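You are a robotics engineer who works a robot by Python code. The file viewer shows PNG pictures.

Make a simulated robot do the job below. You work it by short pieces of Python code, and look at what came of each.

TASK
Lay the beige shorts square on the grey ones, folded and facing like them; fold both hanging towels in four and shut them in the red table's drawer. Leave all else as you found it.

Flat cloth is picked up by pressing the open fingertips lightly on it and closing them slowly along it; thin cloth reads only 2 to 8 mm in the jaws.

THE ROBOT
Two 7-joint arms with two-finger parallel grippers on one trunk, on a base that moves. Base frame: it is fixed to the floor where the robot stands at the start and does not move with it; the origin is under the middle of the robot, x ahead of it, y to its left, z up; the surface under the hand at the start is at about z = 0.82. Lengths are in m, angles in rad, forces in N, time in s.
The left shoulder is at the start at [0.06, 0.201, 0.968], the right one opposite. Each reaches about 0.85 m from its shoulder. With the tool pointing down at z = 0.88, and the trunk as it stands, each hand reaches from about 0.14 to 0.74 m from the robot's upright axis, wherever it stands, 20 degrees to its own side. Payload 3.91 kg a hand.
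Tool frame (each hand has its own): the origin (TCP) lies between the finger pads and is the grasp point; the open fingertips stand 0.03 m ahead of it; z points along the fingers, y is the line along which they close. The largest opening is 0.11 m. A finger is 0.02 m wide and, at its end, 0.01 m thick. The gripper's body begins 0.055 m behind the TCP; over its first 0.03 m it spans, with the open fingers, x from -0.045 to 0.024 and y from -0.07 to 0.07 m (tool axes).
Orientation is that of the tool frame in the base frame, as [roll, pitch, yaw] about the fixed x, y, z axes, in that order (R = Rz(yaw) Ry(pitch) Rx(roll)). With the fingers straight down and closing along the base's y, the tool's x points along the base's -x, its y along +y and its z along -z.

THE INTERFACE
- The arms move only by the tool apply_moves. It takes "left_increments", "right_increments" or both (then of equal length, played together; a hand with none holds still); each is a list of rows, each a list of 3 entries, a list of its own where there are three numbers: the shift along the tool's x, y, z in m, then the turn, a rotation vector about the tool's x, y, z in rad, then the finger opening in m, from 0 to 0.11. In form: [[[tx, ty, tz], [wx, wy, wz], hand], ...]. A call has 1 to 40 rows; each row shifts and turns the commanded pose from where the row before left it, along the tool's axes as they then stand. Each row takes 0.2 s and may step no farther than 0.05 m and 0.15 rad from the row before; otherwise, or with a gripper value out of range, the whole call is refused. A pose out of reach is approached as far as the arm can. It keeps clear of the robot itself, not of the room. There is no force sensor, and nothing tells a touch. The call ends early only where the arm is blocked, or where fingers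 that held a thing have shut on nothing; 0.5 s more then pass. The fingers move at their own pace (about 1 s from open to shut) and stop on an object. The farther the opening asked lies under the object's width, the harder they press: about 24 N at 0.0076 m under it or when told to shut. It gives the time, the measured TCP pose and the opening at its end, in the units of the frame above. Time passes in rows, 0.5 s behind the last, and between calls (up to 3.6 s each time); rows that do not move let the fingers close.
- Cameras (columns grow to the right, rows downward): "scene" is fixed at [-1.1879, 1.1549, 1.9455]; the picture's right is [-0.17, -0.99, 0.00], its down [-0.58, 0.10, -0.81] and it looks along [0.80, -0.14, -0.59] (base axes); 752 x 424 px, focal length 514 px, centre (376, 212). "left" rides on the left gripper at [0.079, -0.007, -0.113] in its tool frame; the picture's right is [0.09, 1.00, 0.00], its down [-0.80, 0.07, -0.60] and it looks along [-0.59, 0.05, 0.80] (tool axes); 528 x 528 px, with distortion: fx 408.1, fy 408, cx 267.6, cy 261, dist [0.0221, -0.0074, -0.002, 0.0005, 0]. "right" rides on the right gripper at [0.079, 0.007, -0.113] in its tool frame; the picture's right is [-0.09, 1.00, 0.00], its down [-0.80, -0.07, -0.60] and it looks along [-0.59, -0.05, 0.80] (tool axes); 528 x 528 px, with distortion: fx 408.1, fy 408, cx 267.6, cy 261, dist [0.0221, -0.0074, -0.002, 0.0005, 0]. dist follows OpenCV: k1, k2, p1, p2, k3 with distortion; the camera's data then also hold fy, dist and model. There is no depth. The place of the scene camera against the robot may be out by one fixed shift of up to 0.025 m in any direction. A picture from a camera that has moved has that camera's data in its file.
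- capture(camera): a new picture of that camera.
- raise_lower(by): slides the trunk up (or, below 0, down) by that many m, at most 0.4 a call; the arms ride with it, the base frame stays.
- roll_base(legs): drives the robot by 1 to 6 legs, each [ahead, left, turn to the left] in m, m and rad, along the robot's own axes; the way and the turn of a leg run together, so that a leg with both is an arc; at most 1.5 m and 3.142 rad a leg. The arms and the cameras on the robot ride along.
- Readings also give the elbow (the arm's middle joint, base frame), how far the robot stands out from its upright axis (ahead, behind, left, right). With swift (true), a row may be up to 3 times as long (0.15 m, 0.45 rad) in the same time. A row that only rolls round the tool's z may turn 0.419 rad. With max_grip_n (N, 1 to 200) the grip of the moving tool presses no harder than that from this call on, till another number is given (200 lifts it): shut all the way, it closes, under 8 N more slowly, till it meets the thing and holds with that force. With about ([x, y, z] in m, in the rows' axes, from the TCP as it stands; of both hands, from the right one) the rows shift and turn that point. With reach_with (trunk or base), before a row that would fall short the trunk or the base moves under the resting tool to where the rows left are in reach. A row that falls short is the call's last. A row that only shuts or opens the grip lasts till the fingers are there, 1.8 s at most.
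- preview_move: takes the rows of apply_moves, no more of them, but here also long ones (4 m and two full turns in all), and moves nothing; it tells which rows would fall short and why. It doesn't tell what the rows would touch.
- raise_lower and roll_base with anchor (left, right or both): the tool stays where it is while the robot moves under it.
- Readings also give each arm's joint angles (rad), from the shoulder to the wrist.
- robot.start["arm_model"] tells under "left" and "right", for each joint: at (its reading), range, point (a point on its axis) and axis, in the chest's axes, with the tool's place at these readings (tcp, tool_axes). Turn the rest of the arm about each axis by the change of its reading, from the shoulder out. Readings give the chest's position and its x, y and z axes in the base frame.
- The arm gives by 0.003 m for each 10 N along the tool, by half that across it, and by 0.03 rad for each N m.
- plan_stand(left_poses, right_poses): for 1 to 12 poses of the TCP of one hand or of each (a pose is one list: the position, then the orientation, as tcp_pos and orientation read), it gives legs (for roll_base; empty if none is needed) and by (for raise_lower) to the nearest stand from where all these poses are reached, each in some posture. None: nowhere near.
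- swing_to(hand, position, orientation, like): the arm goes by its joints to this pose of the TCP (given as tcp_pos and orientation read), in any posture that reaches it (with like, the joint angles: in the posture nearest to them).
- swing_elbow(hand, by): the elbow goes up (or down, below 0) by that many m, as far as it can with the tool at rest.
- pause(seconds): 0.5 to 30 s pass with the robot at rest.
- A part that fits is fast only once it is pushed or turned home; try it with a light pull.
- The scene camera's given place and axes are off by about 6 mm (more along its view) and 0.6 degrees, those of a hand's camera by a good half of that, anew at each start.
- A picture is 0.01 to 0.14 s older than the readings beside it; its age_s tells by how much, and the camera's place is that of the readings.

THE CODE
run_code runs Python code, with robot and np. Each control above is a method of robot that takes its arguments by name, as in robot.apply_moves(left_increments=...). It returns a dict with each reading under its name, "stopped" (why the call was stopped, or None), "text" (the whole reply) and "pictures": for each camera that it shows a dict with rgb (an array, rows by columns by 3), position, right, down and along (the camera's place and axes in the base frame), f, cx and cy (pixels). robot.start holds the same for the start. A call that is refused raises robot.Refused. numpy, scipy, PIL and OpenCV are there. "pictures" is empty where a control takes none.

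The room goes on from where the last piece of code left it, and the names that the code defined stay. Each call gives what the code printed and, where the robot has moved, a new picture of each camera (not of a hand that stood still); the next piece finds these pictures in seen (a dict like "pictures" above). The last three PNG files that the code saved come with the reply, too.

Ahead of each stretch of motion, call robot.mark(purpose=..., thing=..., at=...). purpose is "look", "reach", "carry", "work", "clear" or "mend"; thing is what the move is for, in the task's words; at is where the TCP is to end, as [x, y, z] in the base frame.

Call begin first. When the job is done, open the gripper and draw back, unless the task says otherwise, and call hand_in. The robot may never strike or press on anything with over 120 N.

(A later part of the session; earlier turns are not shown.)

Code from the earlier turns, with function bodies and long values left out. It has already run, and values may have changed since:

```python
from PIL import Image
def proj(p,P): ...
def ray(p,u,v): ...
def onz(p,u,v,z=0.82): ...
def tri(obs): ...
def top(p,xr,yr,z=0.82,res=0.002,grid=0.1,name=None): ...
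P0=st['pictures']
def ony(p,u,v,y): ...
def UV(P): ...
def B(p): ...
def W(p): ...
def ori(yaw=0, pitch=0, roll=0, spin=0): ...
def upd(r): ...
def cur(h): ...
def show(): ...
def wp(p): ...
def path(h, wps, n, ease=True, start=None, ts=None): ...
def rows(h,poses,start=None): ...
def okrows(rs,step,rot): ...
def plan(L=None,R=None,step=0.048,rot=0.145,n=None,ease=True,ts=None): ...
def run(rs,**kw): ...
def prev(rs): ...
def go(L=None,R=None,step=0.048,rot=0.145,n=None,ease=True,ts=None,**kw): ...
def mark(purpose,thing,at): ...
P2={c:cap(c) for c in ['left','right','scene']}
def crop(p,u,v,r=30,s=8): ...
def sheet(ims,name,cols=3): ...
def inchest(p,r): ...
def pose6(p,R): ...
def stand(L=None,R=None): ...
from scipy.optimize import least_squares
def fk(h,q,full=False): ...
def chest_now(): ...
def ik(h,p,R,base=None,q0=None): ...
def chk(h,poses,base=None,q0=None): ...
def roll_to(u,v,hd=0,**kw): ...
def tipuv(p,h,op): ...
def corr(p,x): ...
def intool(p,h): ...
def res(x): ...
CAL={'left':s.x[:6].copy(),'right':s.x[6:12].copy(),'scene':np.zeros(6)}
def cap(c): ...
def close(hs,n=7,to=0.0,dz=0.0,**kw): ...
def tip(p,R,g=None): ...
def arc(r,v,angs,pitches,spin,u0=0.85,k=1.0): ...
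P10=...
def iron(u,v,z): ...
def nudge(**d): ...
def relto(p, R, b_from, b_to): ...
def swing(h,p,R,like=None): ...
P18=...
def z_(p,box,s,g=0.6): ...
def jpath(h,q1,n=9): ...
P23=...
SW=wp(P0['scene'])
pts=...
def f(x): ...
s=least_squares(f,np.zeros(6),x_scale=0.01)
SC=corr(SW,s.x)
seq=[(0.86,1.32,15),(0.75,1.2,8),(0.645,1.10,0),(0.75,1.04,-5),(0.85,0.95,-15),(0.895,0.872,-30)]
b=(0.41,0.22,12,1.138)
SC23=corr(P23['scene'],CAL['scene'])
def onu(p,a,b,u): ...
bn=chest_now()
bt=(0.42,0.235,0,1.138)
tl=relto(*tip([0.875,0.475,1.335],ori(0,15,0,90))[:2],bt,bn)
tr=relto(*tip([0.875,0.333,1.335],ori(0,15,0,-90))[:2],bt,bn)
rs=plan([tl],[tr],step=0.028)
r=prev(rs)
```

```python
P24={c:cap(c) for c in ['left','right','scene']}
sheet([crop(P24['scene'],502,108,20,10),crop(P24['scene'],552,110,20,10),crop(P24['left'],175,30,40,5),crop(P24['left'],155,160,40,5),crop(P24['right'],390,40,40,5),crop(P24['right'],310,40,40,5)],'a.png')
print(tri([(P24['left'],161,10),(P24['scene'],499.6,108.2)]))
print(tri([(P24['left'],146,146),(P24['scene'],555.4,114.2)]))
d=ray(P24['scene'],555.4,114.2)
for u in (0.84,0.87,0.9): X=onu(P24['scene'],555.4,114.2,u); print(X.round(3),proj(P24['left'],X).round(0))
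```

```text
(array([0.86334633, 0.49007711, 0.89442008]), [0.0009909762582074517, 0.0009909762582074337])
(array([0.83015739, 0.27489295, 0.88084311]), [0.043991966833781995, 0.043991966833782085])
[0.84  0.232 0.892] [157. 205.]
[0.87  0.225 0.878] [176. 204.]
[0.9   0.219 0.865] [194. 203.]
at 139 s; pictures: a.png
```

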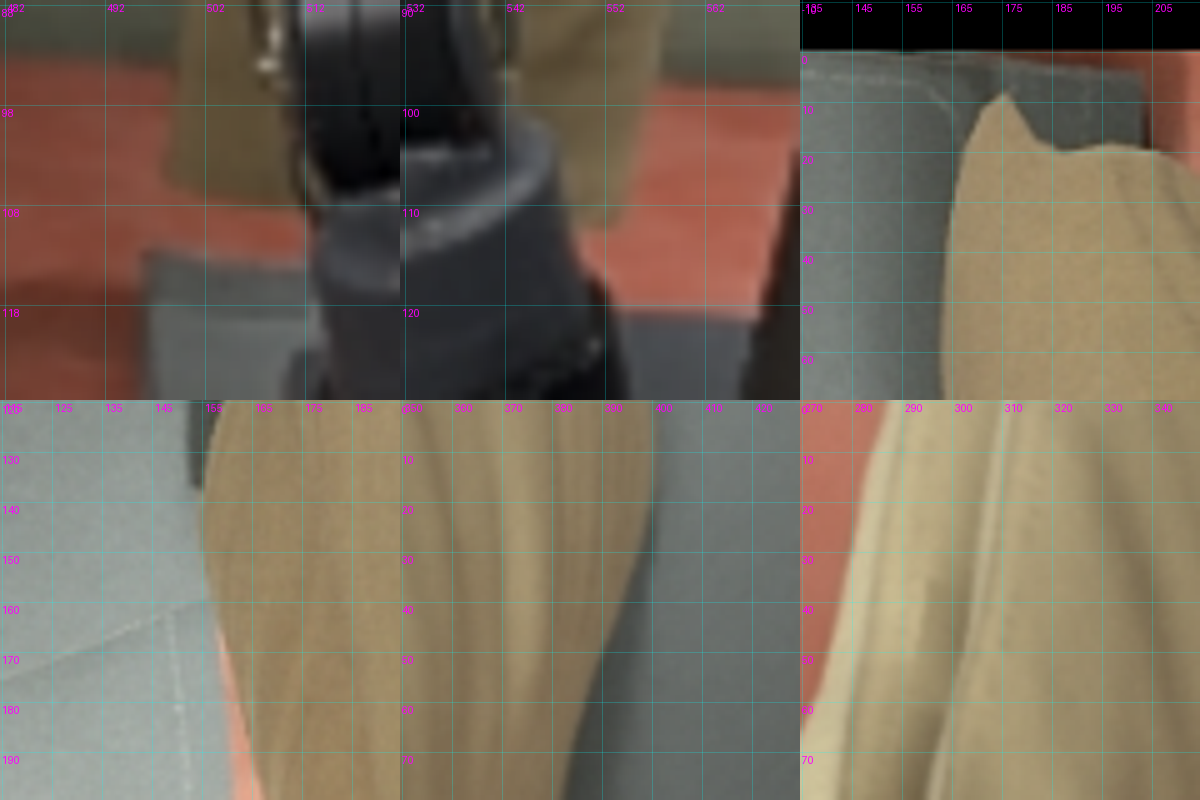

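```python
def both(WP,g=0.0):
    return [tip([u,0.475+dv,z],ori(0,p_,0,90),g) for u,dv,z,p_ in WP],[tip([u,0.333+dv,z],ori(0,p_,0,-90),g) for u,dv,z,p_ in WP]
L,R=both([(0.878,-0.022,1.315,14),(0.862,-0.026,1.296,13),(0.822,-0.026,1.274,11),(0.77,-0.024,1.226,8)])
rs=plan(L,R,step=0.016); r=prev(rs); print(len(rs['left']))
if 'every row' in r['text']:
    mark('carry','beige shorts',R[-1][0]); run(rs); show()
    P25={c:cap(c) for c in ['left','right','scene']}
    Image.fromarray(P25['scene']['rgb']).crop((470,30,600,160)).resize((130*7,130*7),Image.LANCZOS).save('a.png')
    top(P25['left'],(0.6,1.0),(0.1,0.6),z=0.848,name='b.png',res=0.0005,grid=0.05)
```

```text
every row is in reach
14
left [0.766  0.4505 1.2556] z [ 0.14 -0.   -0.99] y [0.99 0.   0.14] open 0.0074 q [-0.213, -0.12, 0.14, 1.787, -0.36, 1.461, -1.208] elb [0.44 0.56 1.45]
right [0.7652 0.3082 1.2552] z [ 0.14  0.   -0.99] y [-0.99  0.   -0.14] open 0.0058 q [-0.819, 0.456, 0.216, 1.44, -0.396, 1.492, -0.487] elb [0.59 0.03 1.46]
base [0.427 0.234] 0.2 trunk [-0.583, 0.007] out [0.39, 0.29, 0.4, 0.3] t 143.0
at 143 s; pictures: scene, right, left, a.png, b.png
```

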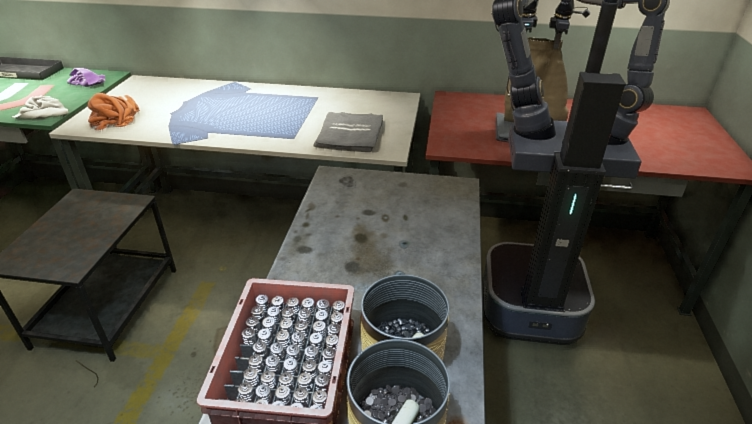

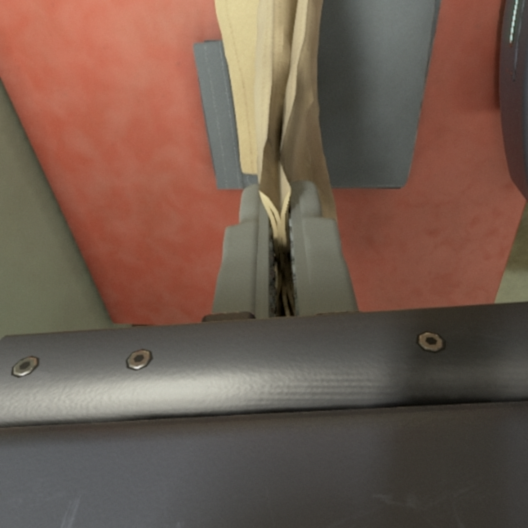

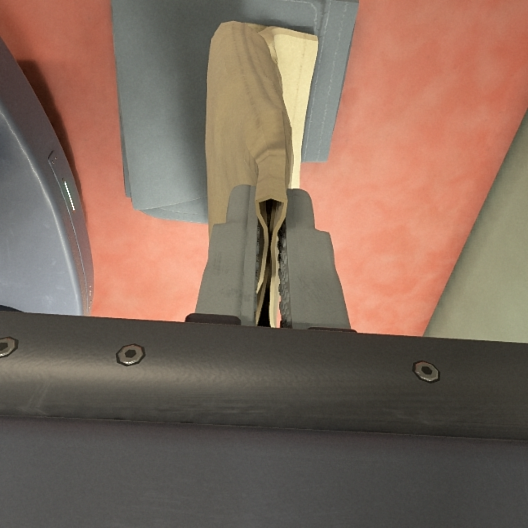

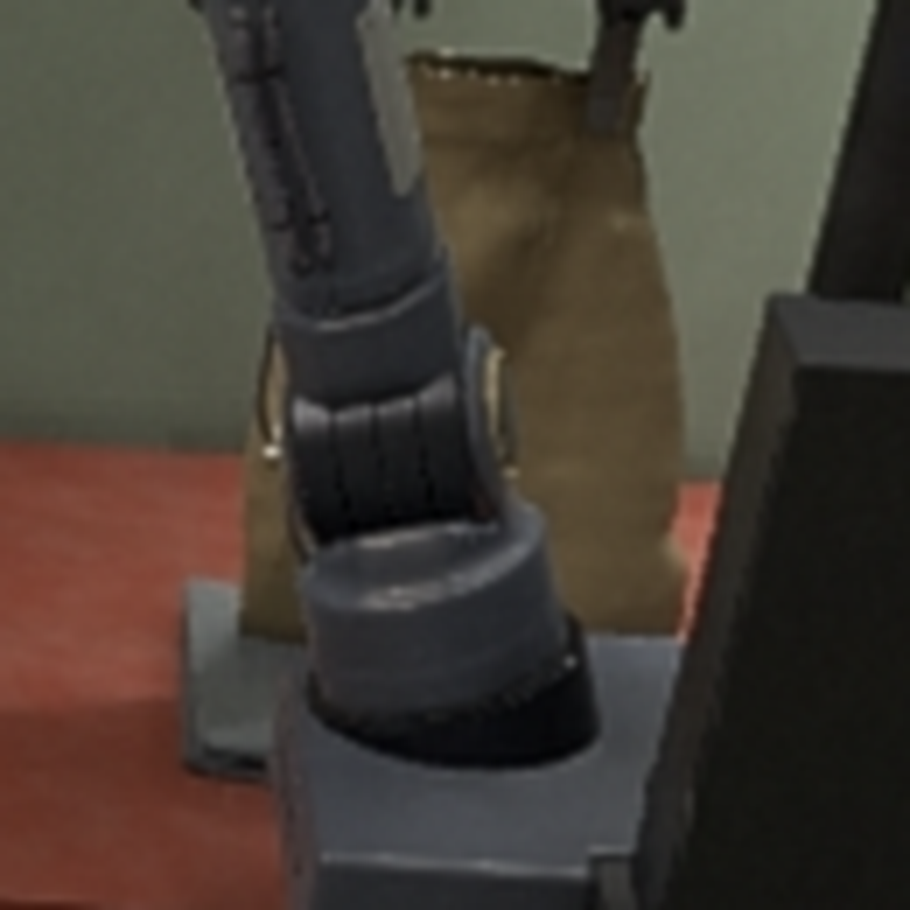

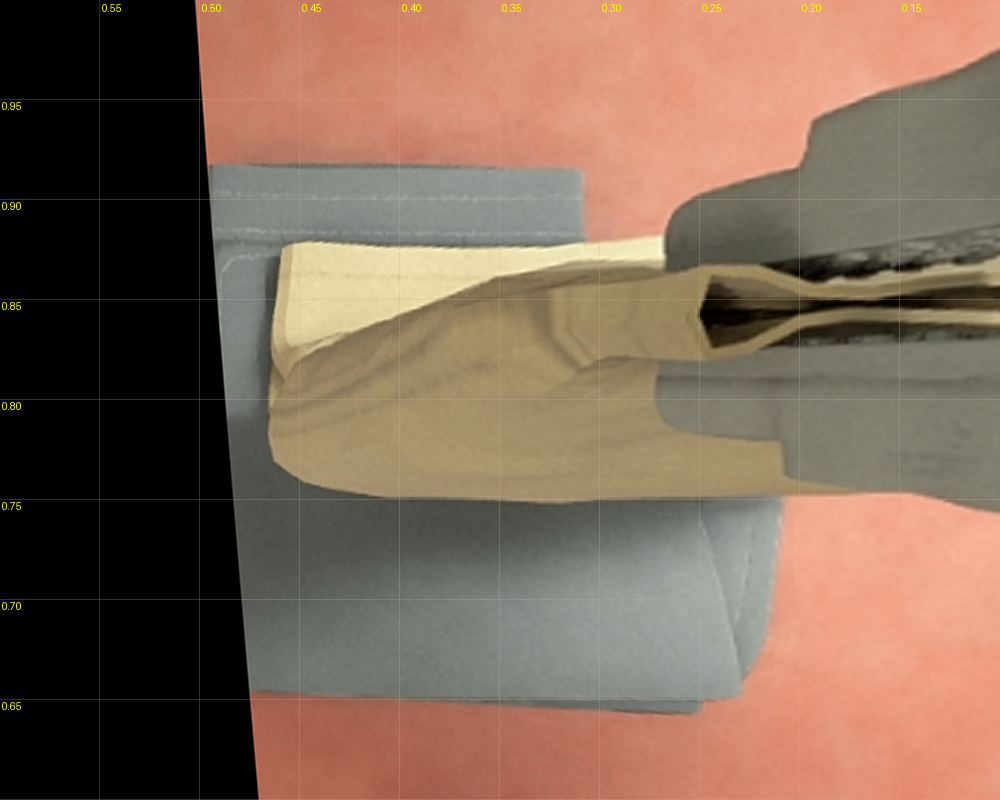

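```python
L,R=both([(0.722,-0.016,1.226,6)])
mark('carry','beige shorts',R[-1][0]); go(L,R,step=0.014); show()
P26={c:cap(c) for c in ['left','right','scene']}
top(P26['left'],(0.6,1.0),(0.1,0.6),z=0.848,name='a.png',res=0.0005,grid=0.05)
top(P26['right'],(0.6,1.0),(0.1,0.6),z=0.848,name='b.png',res=0.0005,grid=0.05)
```

```text
left [0.7182 0.4584 1.2562] z [ 0.1   0.   -0.99] y [ 0.99 -0.    0.1 ] open 0.0077 q [-0.222, -0.239, 0.145, 1.871, -0.333, 1.538, -1.216] elb [0.4  0.56 1.44]
right [0.7194 0.3178 1.2561] z [ 0.1  -0.01 -0.99] y [-0.99 -0.01 -0.1 ] open 0.0058 q [-0.878, 0.431, 0.25, 1.489, -0.353, 1.52, -0.401] elb [0.58 0.03 1.46]
base [0.427 0.234] 0.2 trunk [-0.583, 0.007] out [0.35, 0.29, 0.4, 0.3] t 144.7
at 145 s; pictures: scene, right, left, a.png, b.png
```

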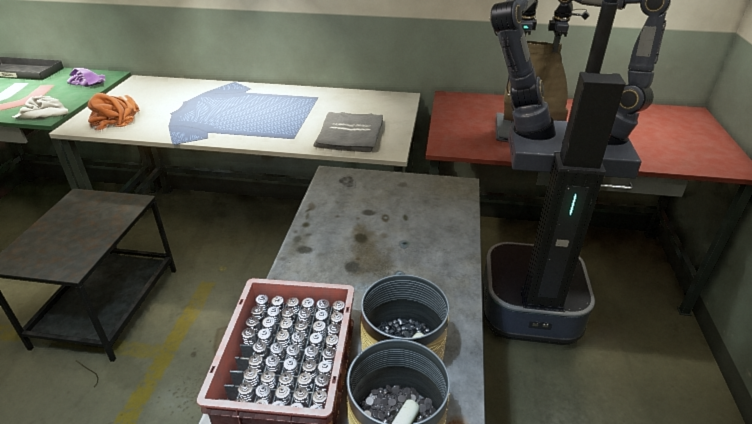

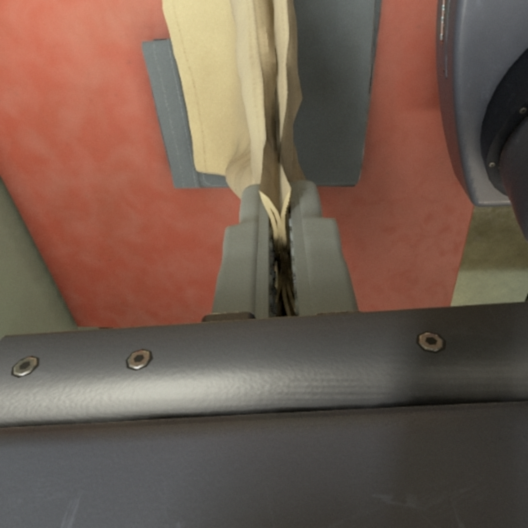

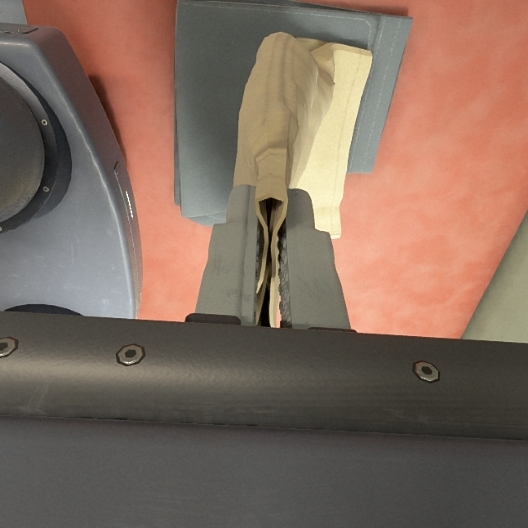

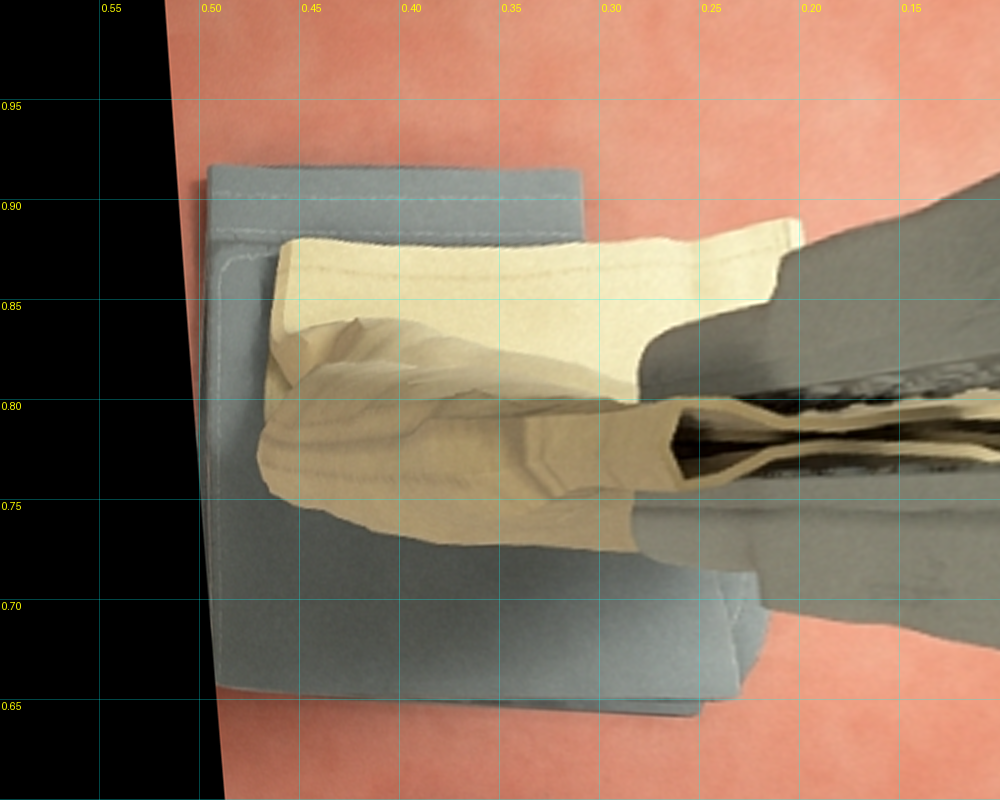

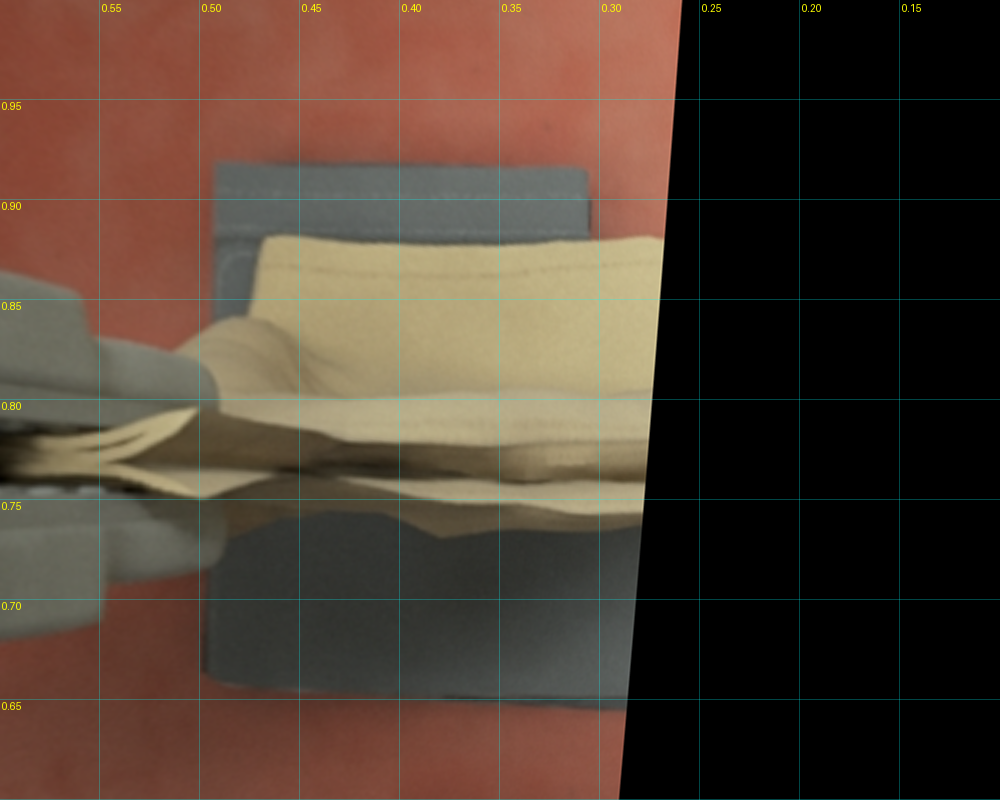

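```python
L,R=both([(0.692,-0.012,1.23,4)])
mark('carry','beige shorts',R[-1][0]); go(L,R,step=0.012); show()
P26={c:cap(c) for c in ['left','right','scene']}
top(P26['left'],(0.6,1.0),(0.1,0.6),z=0.848,name='a.png',res=0.0005,grid=0.05)
```

```text
left [0.6911 0.464  1.259 ] z [ 0.07 -0.   -1.  ] y [ 1.   -0.    0.07] open 0.0074 q [-0.225, -0.309, 0.141, 1.902, -0.309, 1.597, -1.23] elb [0.38 0.57 1.43]
right [0.69   0.3206 1.2599] z [ 0.07  0.   -1.  ] y [-1.    0.   -0.07] open 0.0058 q [-0.904, 0.405, 0.272, 1.517, -0.302, 1.534, -0.347] elb [0.57 0.03 1.47]
base [0.427 0.234] 0.2 trunk [-0.583, 0.007] out [0.32, 0.29, 0.41, 0.3] t 146.7
at 147 s; pictures: scene, right, left, a.png
```

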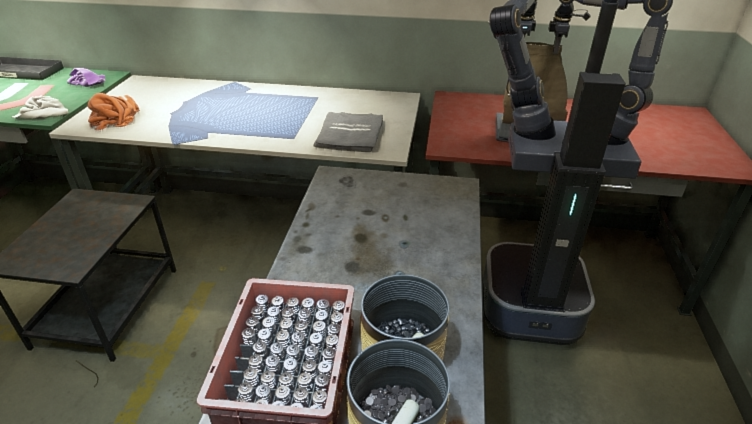

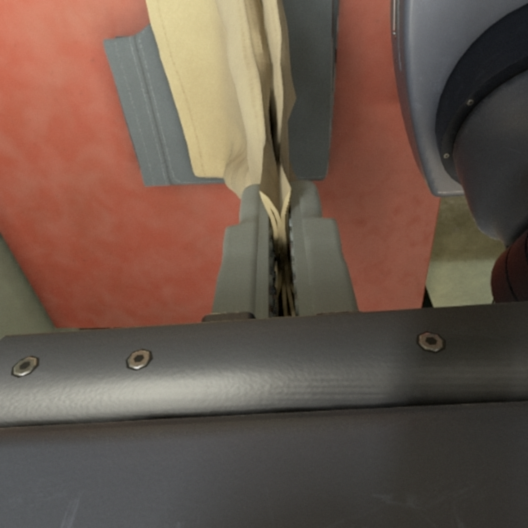

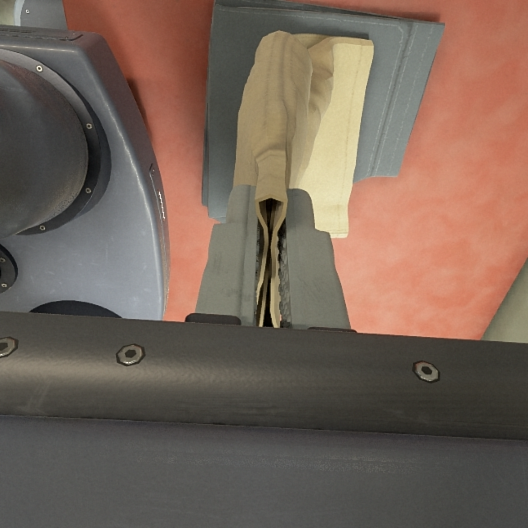

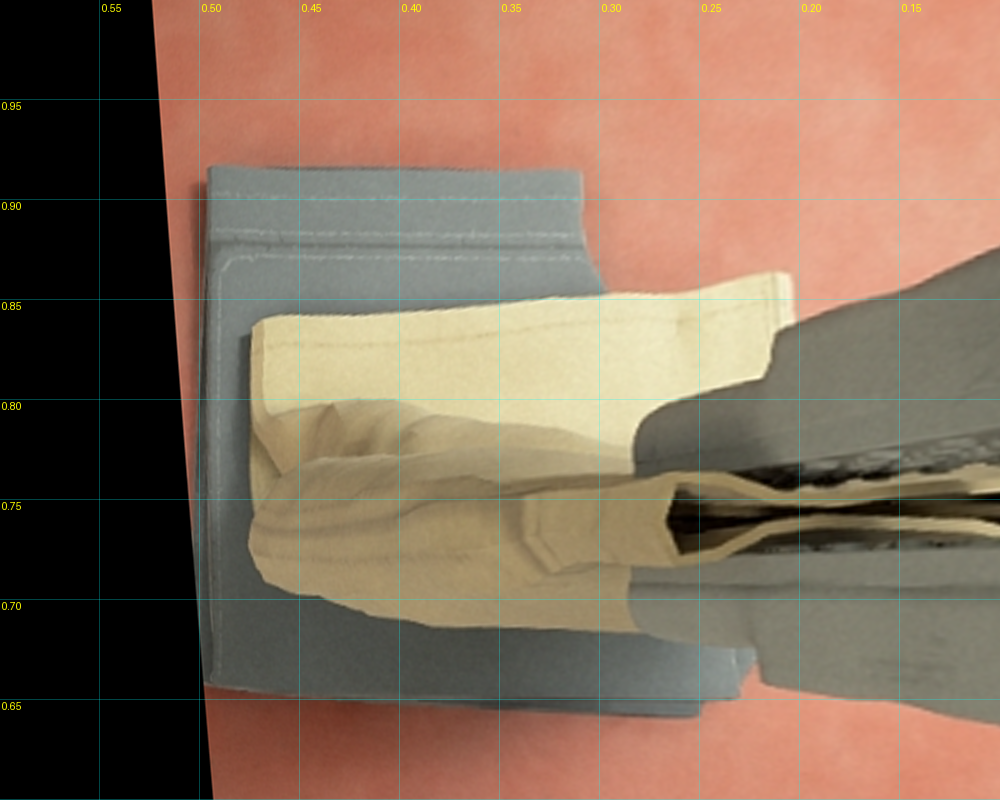

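```python
L,R=both([(0.674,-0.007,1.17,2),(0.664,-0.002,1.118,0),(0.69,0.0,1.078,-3),(0.76,0.0,1.03,-8),(0.825,0.0,0.965,-16)])
rs=plan(L,R,step=0.022); r=prev(rs); print(len(rs['left']))
if 'every row' in r['text']:
    mark('work','beige shorts',R[-1][0]); run(rs); show()
    P27={c:cap(c) for c in ['left','right','scene']}
    top(P27['left'],(0.6,1.0),(0.1,0.6),z=0.855,name='a.png',res=0.0005,grid=0.05)
    top(P27['right'],(0.6,1.0),(0.1,0.6),z=0.855,name='b.png',res=0.0005,grid=0.05)
    Image.fromarray(P27['scene']['rgb']).crop((470,50,600,160)).resize((130*7,110*7),Image.LANCZOS).save('c.png')
```

```text
every row is in reach
21
left [0.8326 0.4757 0.9932] z [-0.28  0.   -0.96] y [ 0.96 -0.   -0.28] open 0.0054 q [-0.026, 0.579, -0.089, 1.782, -0.347, 1.084, -1.37] elb [0.67 0.53 1.41]
right [0.8337 0.3328 0.9934] z [-0.27 -0.   -0.96] y [-0.96 -0.    0.27] open 0.0058 q [-0.515, 1.033, 0.197, 1.37, -0.288, 1.203, -0.698] elb [0.74 0.11 1.35]
base [0.427 0.234] 0.2 trunk [-0.583, 0.007] out [0.53, 0.29, 0.36, 0.3] t 152.5
at 153 s; pictures: scene, right, left, a.png, b.png, c.png
```

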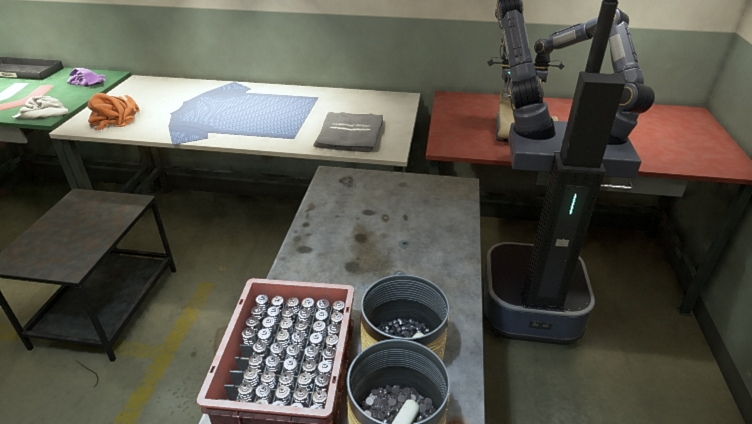

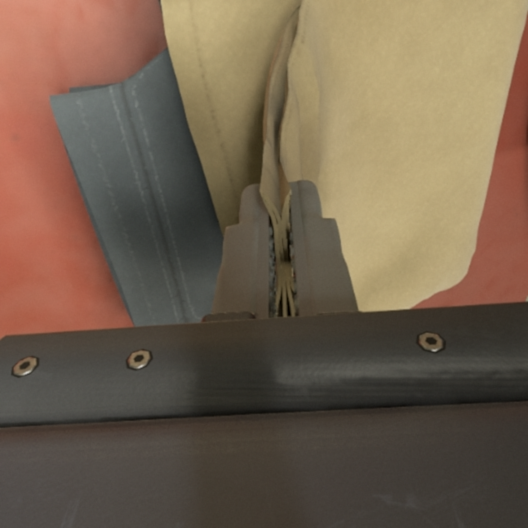

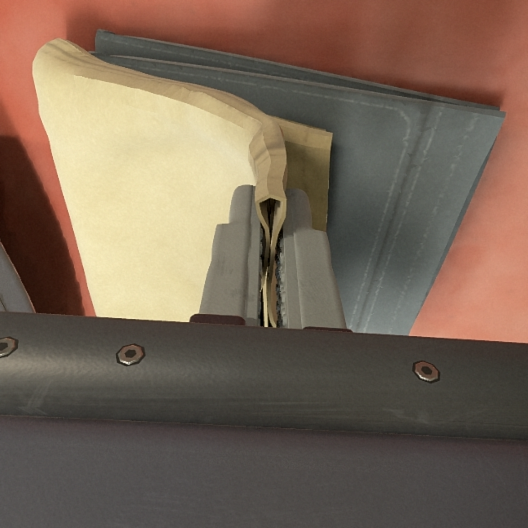

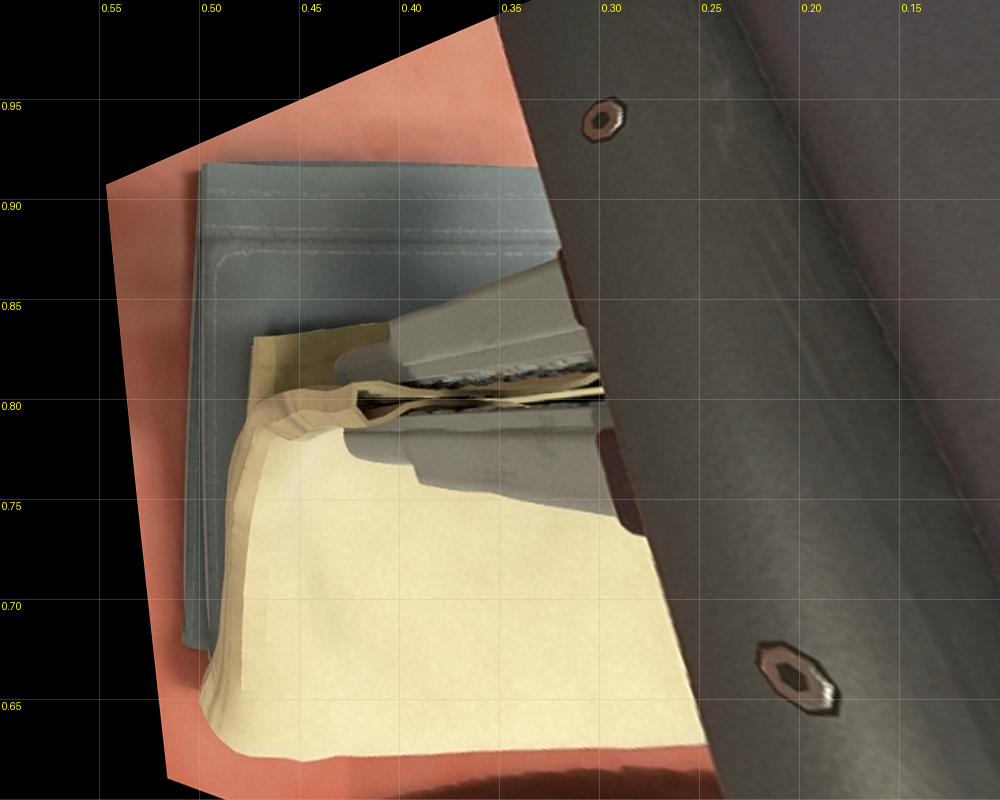

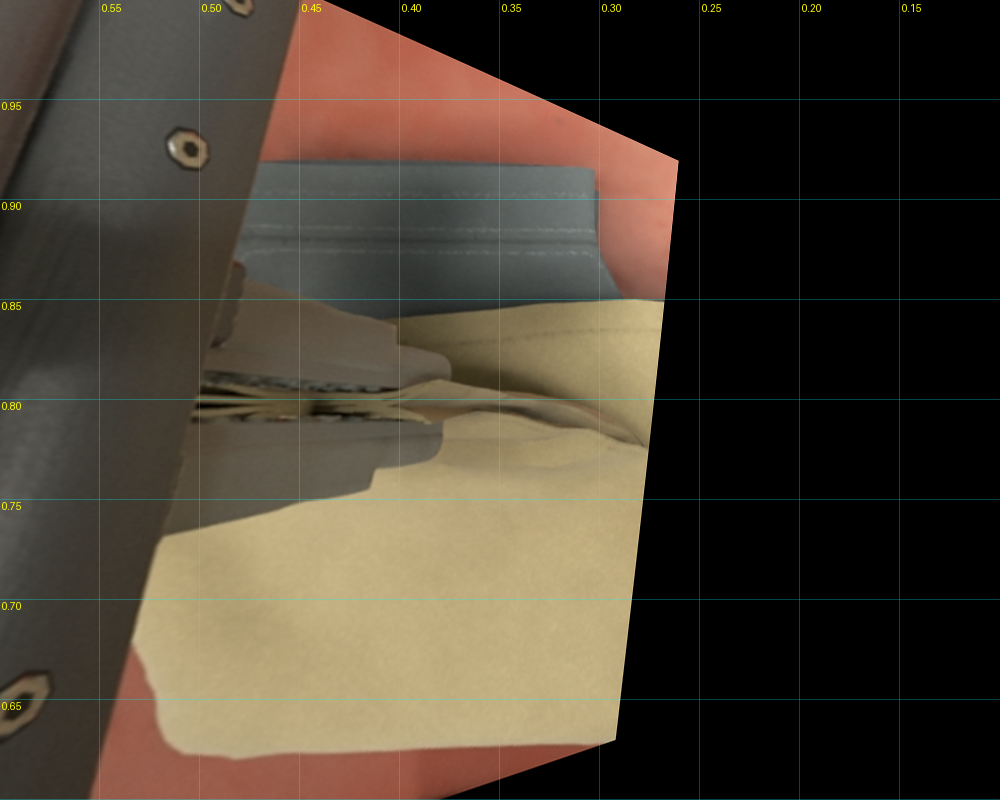

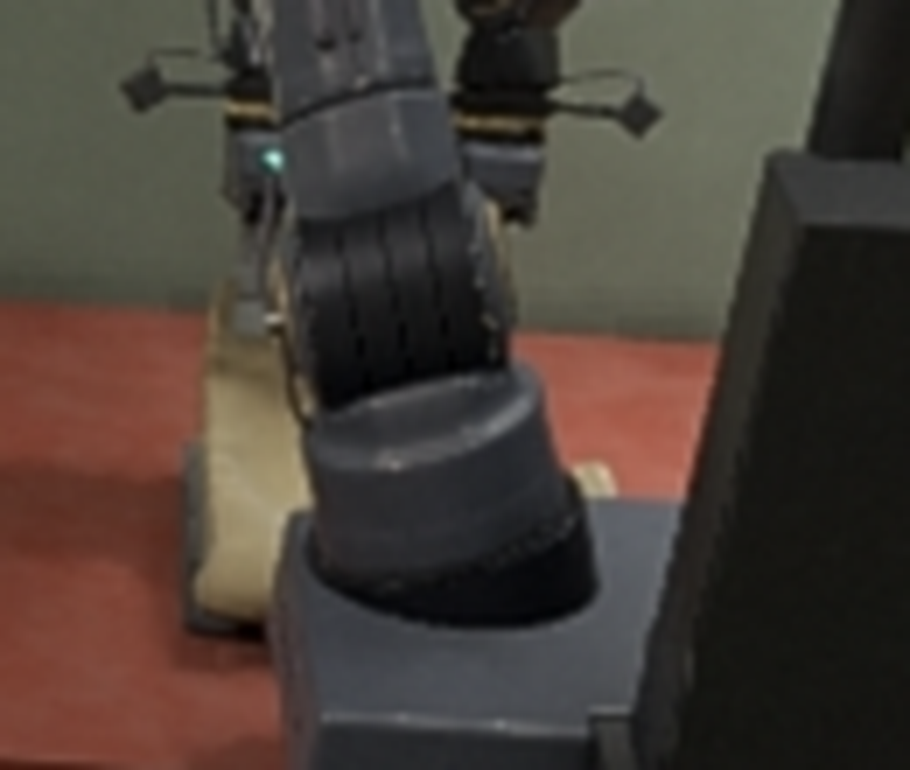

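```python
L,R=both([(0.868,0.001,0.922,-23),(0.893,0.002,0.886,-29),(0.899,0.002,0.866,-31)])
rs=plan(L,R,step=0.016); r=prev(rs); print(len(rs['left']))
if 'every row' in r['text']:
    mark('work','beige shorts',R[-1][0]); run(rs); show()
    P28={c:cap(c) for c in ['left','right','scene']}
    top(P28['left'],(0.6,1.0),(0.1,0.6),z=0.855,name='a.png',res=0.0005,grid=0.05)
    Image.fromarray(P28['scene']['rgb']).crop((470,50,600,160)).resize((130*7,110*7),Image.LANCZOS).save('c.png')
```

```text
every row is in reach
11
left [0.9146 0.4771 0.8929] z [-0.51  0.   -0.86] y [ 0.86  0.   -0.51] open 0.0058 q [0.065, 1.103, -0.082, 1.185, -0.3, 1.386, -1.463] elb [0.78 0.51 1.28]
right [0.9146 0.3357 0.892 ] z [-0.51  0.01 -0.86] y [-0.86 -0.01  0.51] open 0.0058 q [-0.38, 1.536, 0.204, 0.661, -0.237, 1.587, -0.942] elb [0.8  0.15 1.19]
base [0.427 0.234] 0.2 trunk [-0.583, 0.007] out [0.66, 0.29, 0.34, 0.29] t 155.4
at 155 s; pictures: scene, right, left, a.png, c.png
```

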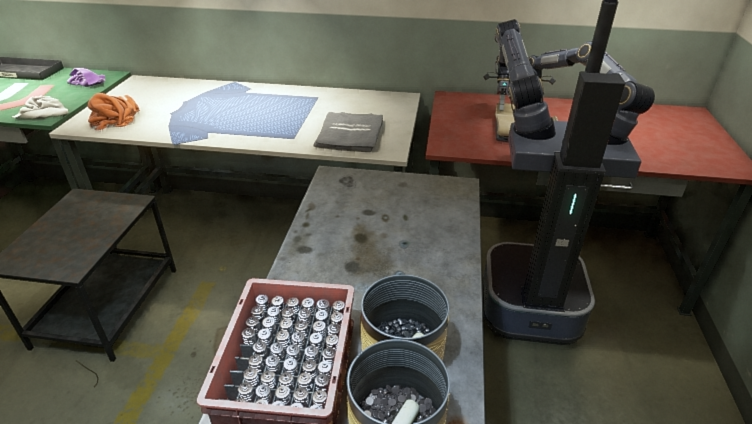

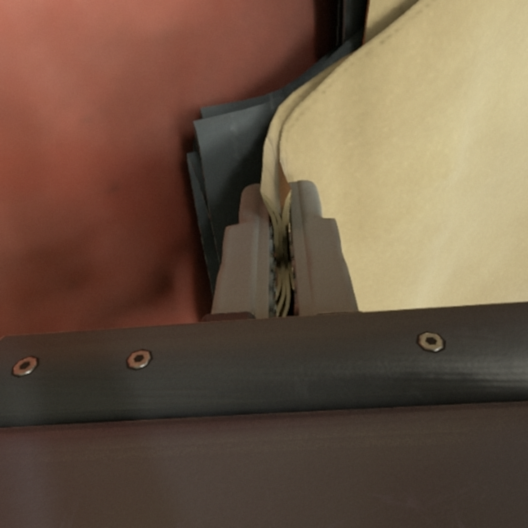

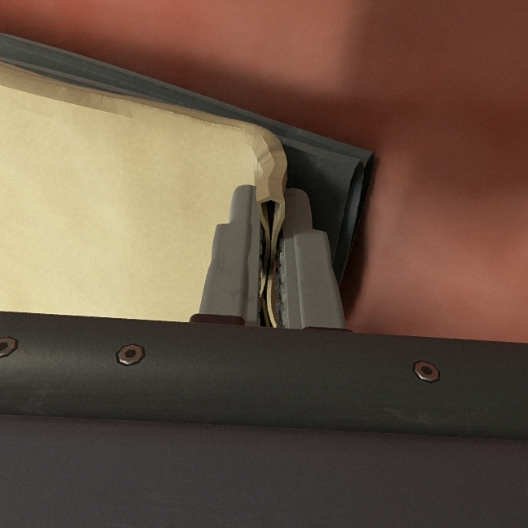

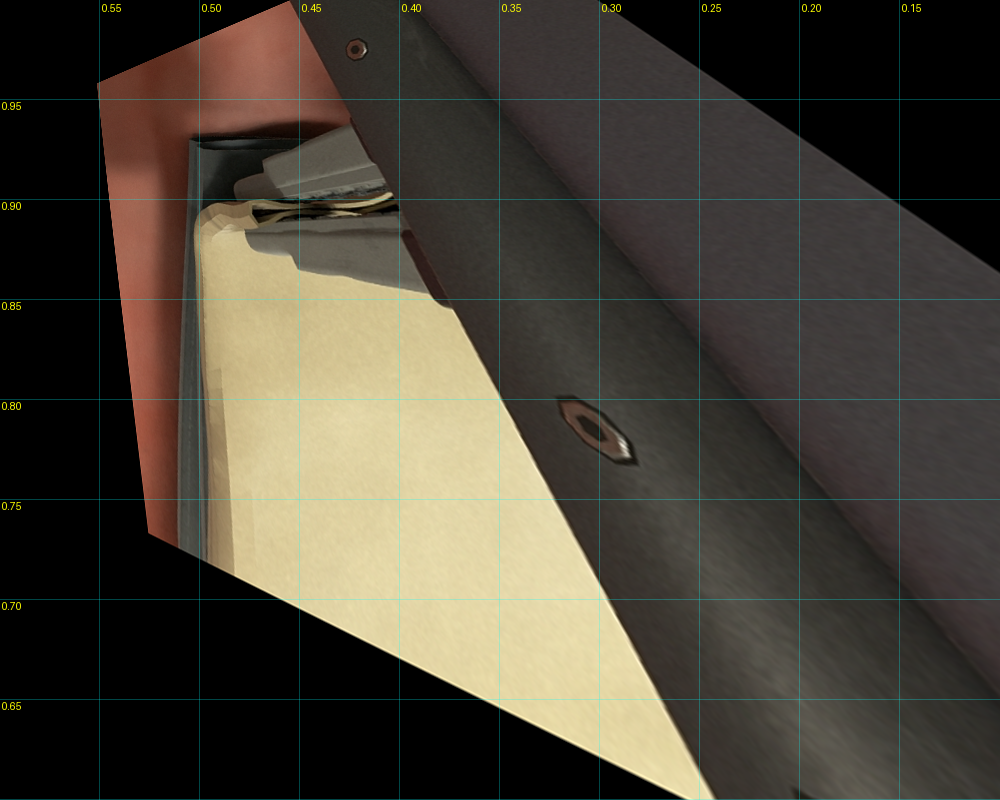

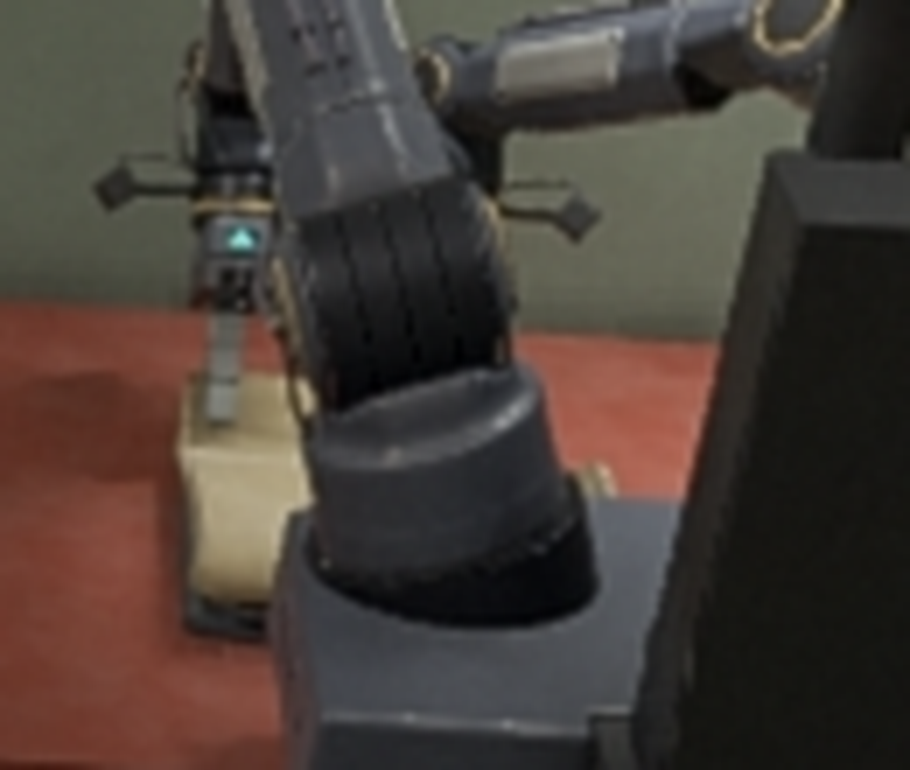

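```python
WP=[(0.908,0.871,-28,0.035),(0.935,0.874,-17,0.05),(0.945,0.92,-8,0.06),(0.85,1.08,0,0.11)]
L=[tip([u,0.477,z],ori(0,p_,0,90),g) for u,z,p_,g in WP]; R=[tip([u,0.335,z],ori(0,p_,0,-90),g) for u,z,p_,g in WP]
L[-1]=tip([0.80,0.485,1.12],ori(0,0,0,90),0.11); R[-1]=tip([0.80,0.21,1.12],ori(0,0,0,-90),0.11)
rs=plan(L,R,n=14,ts=np.array([4,7,9,14.]),ease=False); print([okrows(v,0.05,0.15) for v in rs.values()])
if not all(okrows(v,0.05,0.15) for v in rs.values()): rs=plan(L,R,n=16,ts=np.array([4,7,9,16.]),ease=False)
r=prev(rs)
if 'every row' in r['text']:
    mark('clear','beige shorts',R[-1][0]); run(rs); show()
    P29={c:cap(c) for c in ['left','right','scene']}
    top(P29['left'],(0.55,1.05),(0.1,0.6),z=0.853,name='a.png',res=0.0005,grid=0.05)
    top(P29['right'],(0.55,1.05),(0.1,0.6),z=0.853,name='b.png',res=0.0005,grid=0.05)
```

```text
[False, False]
every row is in reach
Traceback (most recent call last):
  File "code65", line 9, in <module>
    mark('clear','beige shorts',R[-1][0]); run(rs); show()
                                           ~~~^^^^
  File "code4", line 62, in run
    r=upd(robot.apply_moves(**{h+'_increments':v[i:i+40] for h,v in rs.items()},**kw))
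          ~~~~~~~~~~~~~~~~~^^^^^^^^^^^^^^^^^^^^^^^^^^^^^^^^^^^^^^^^^^^^^^^^^^^^^^^^^^
Refused: row 15 steps farther than a row can; nothing moved
at 155 s; pictures: scene
```

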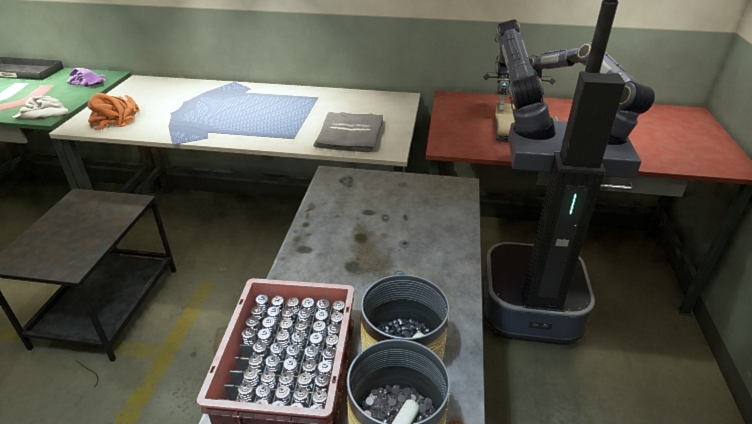

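```python
rs=plan(L,R,ts=np.array([4,7,9,17.]),ease=False); print(len(rs['left']))
mark('clear','beige shorts',R[-1][0]); run(rs); show()
P29={c:cap(c) for c in ['left','right','scene']}
top(P29['left'],(0.55,1.05),(0.1,0.6),z=0.853,name='a.png',res=0.0005,grid=0.05)
top(P29['right'],(0.55,1.05),(0.1,0.6),z=0.853,name='b.png',res=0.0005,grid=0.05)
```

```text
18
left [0.7998 0.4847 1.1504] z [-0.  0. -1.] y [ 1.  0. -0.] open 0.1098 q [-0.115, 0.082, -0.016, 1.874, -0.37, 1.244, -1.346] elb [0.51 0.55 1.46]
right [0.7992 0.2119 1.1518] z [-0.01 -0.   -1.  ] y [-1.    0.01  0.01] open 0.1101 q [-0.529, 0.407, 0.162, 1.733, -0.349, 1.26, -0.726] elb [ 0.6  -0.01  1.45]
base [0.427 0.234] 0.2 trunk [-0.583, 0.007] out [0.45, 0.29, 0.38, 0.31] t 160.0
at 160 s; pictures: scene, right, left, a.png, b.png
```

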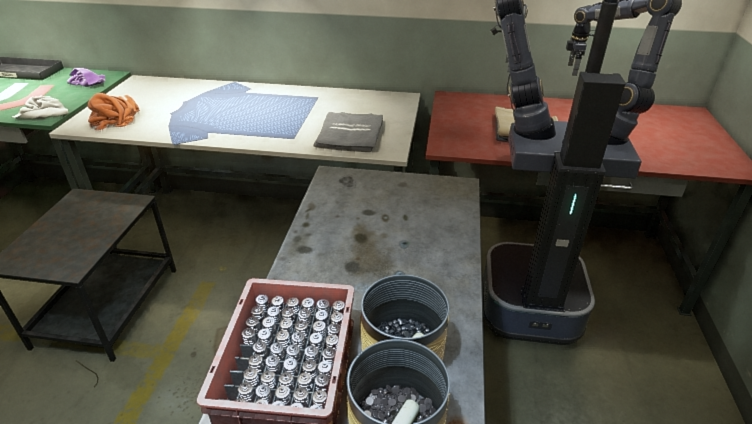

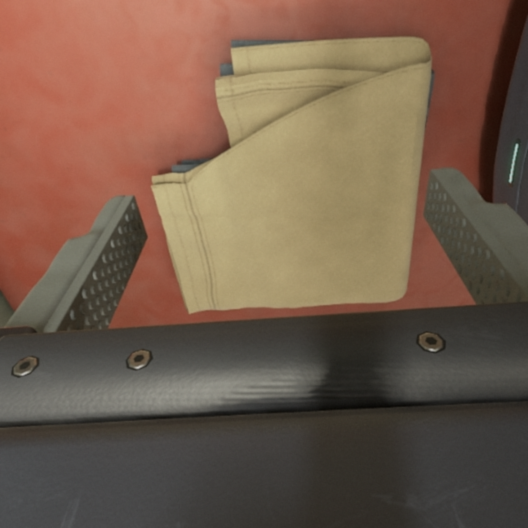

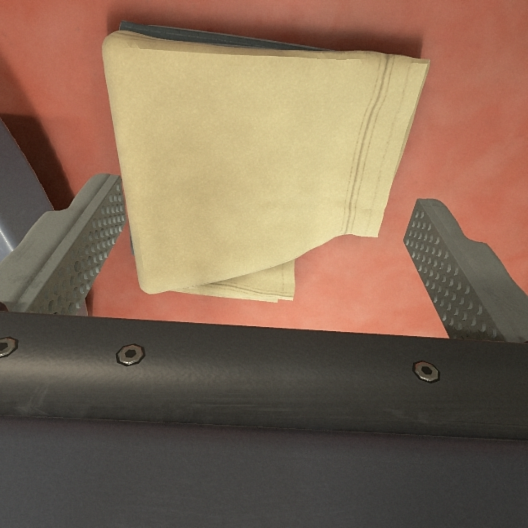

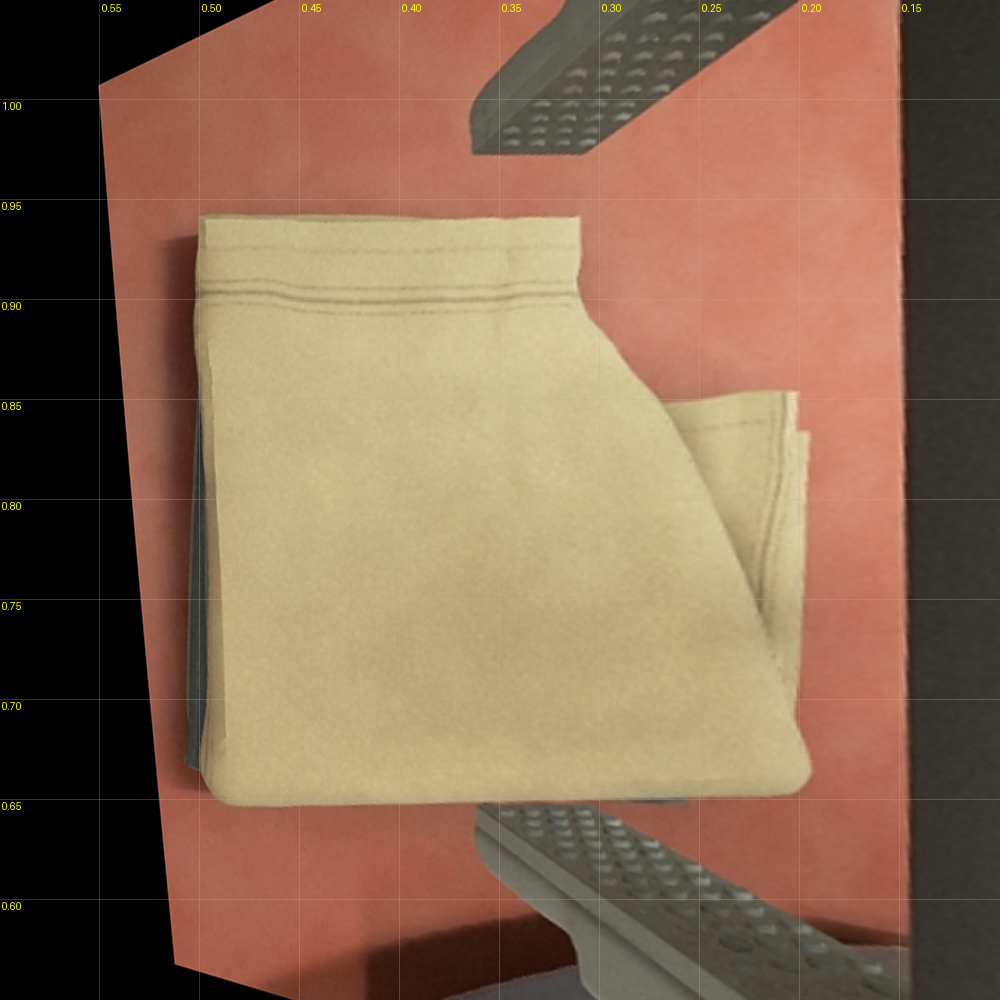

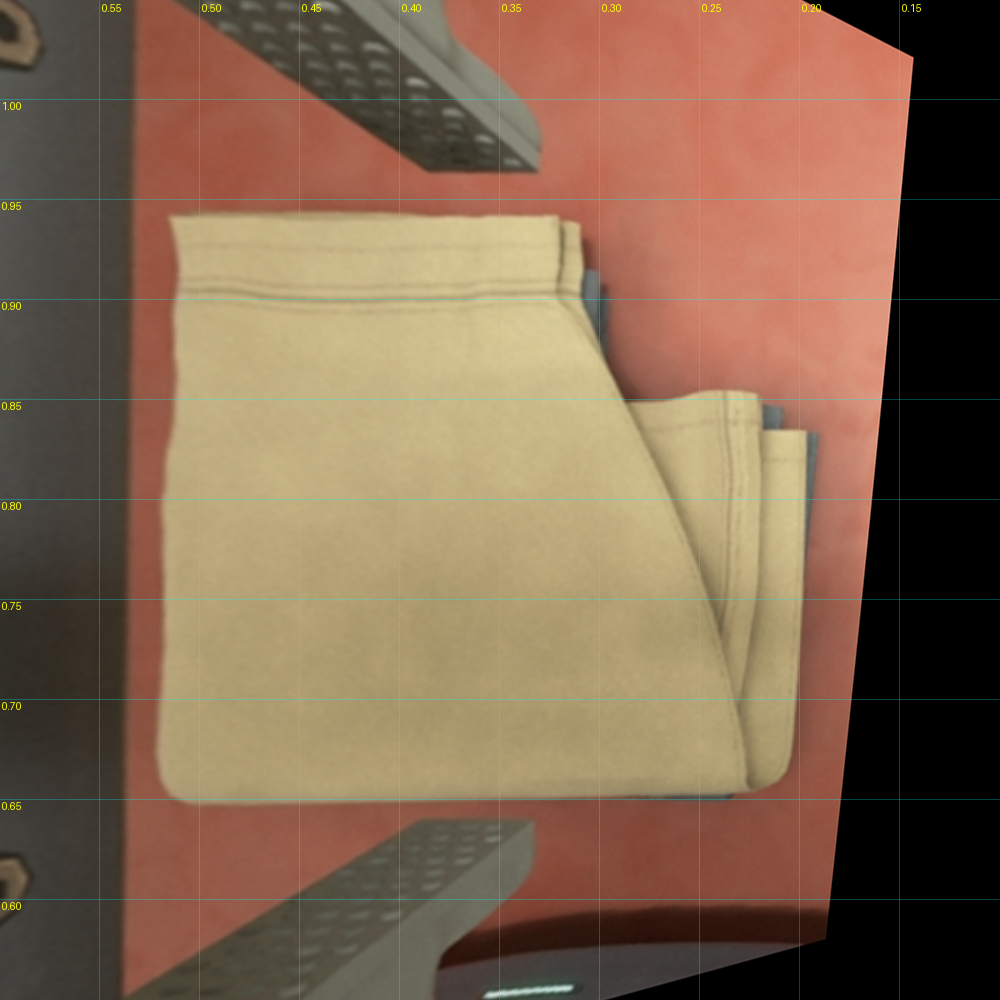

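```python
mark('look','hanging towels',[0.25,-0.3,1.25])
roll_to(0.17,0.05,0); show()
tr=([0.22,-0.33,1.22],ori(-125,45,0,0))
for q0 in ([0.8,0.2,0.5,2.0,-0.5,0.5,0.5],[1.5,0.3,0.0,2.0,0,0.3,0.5],[1.5,0.3,0.0,2.0,1.0,0.5,0.0]): qr=chk('right',[tr],None,q0)
```

```text
left [0.5434 0.2979 1.1509] z [-0.01  0.   -1.  ] y [ 1.   -0.   -0.01] open 0.1098 q [-0.113, 0.084, -0.016, 1.871, -0.367, 1.248, -1.349] elb [0.25 0.36 1.46]
right [0.5417 0.0249 1.1515] z [-0.01 -0.   -1.  ] y [-1.    0.01  0.01] open 0.1101 q [-0.527, 0.405, 0.162, 1.735, -0.349, 1.258, -0.726] elb [ 0.34 -0.2   1.45]
base [0.167 0.054] 0.0 trunk [-0.583, 0.007] out [0.45, 0.29, 0.38, 0.31] t 162.5
right [ 0.22 -0.33  1.22] [ 1.41 -1.09  0.37  2.37 -0.53  1.14  1.22] 0.0 0.0 elb [0.18 0.07 1.39]
right [ 0.22 -0.33  1.22] [ 1.79 -1.22  0.33  2.37 -0.2   0.99  0.79] 0.0 0.0 elb [0.29 0.1  1.35]
right [ 0.22 -0.33  1.22] [ 2.19 -1.33  0.24  2.37  0.22  1.    0.27] 0.0 0.0 elb [0.42 0.07 1.31]
at 163 s; pictures: scene, right, left
```

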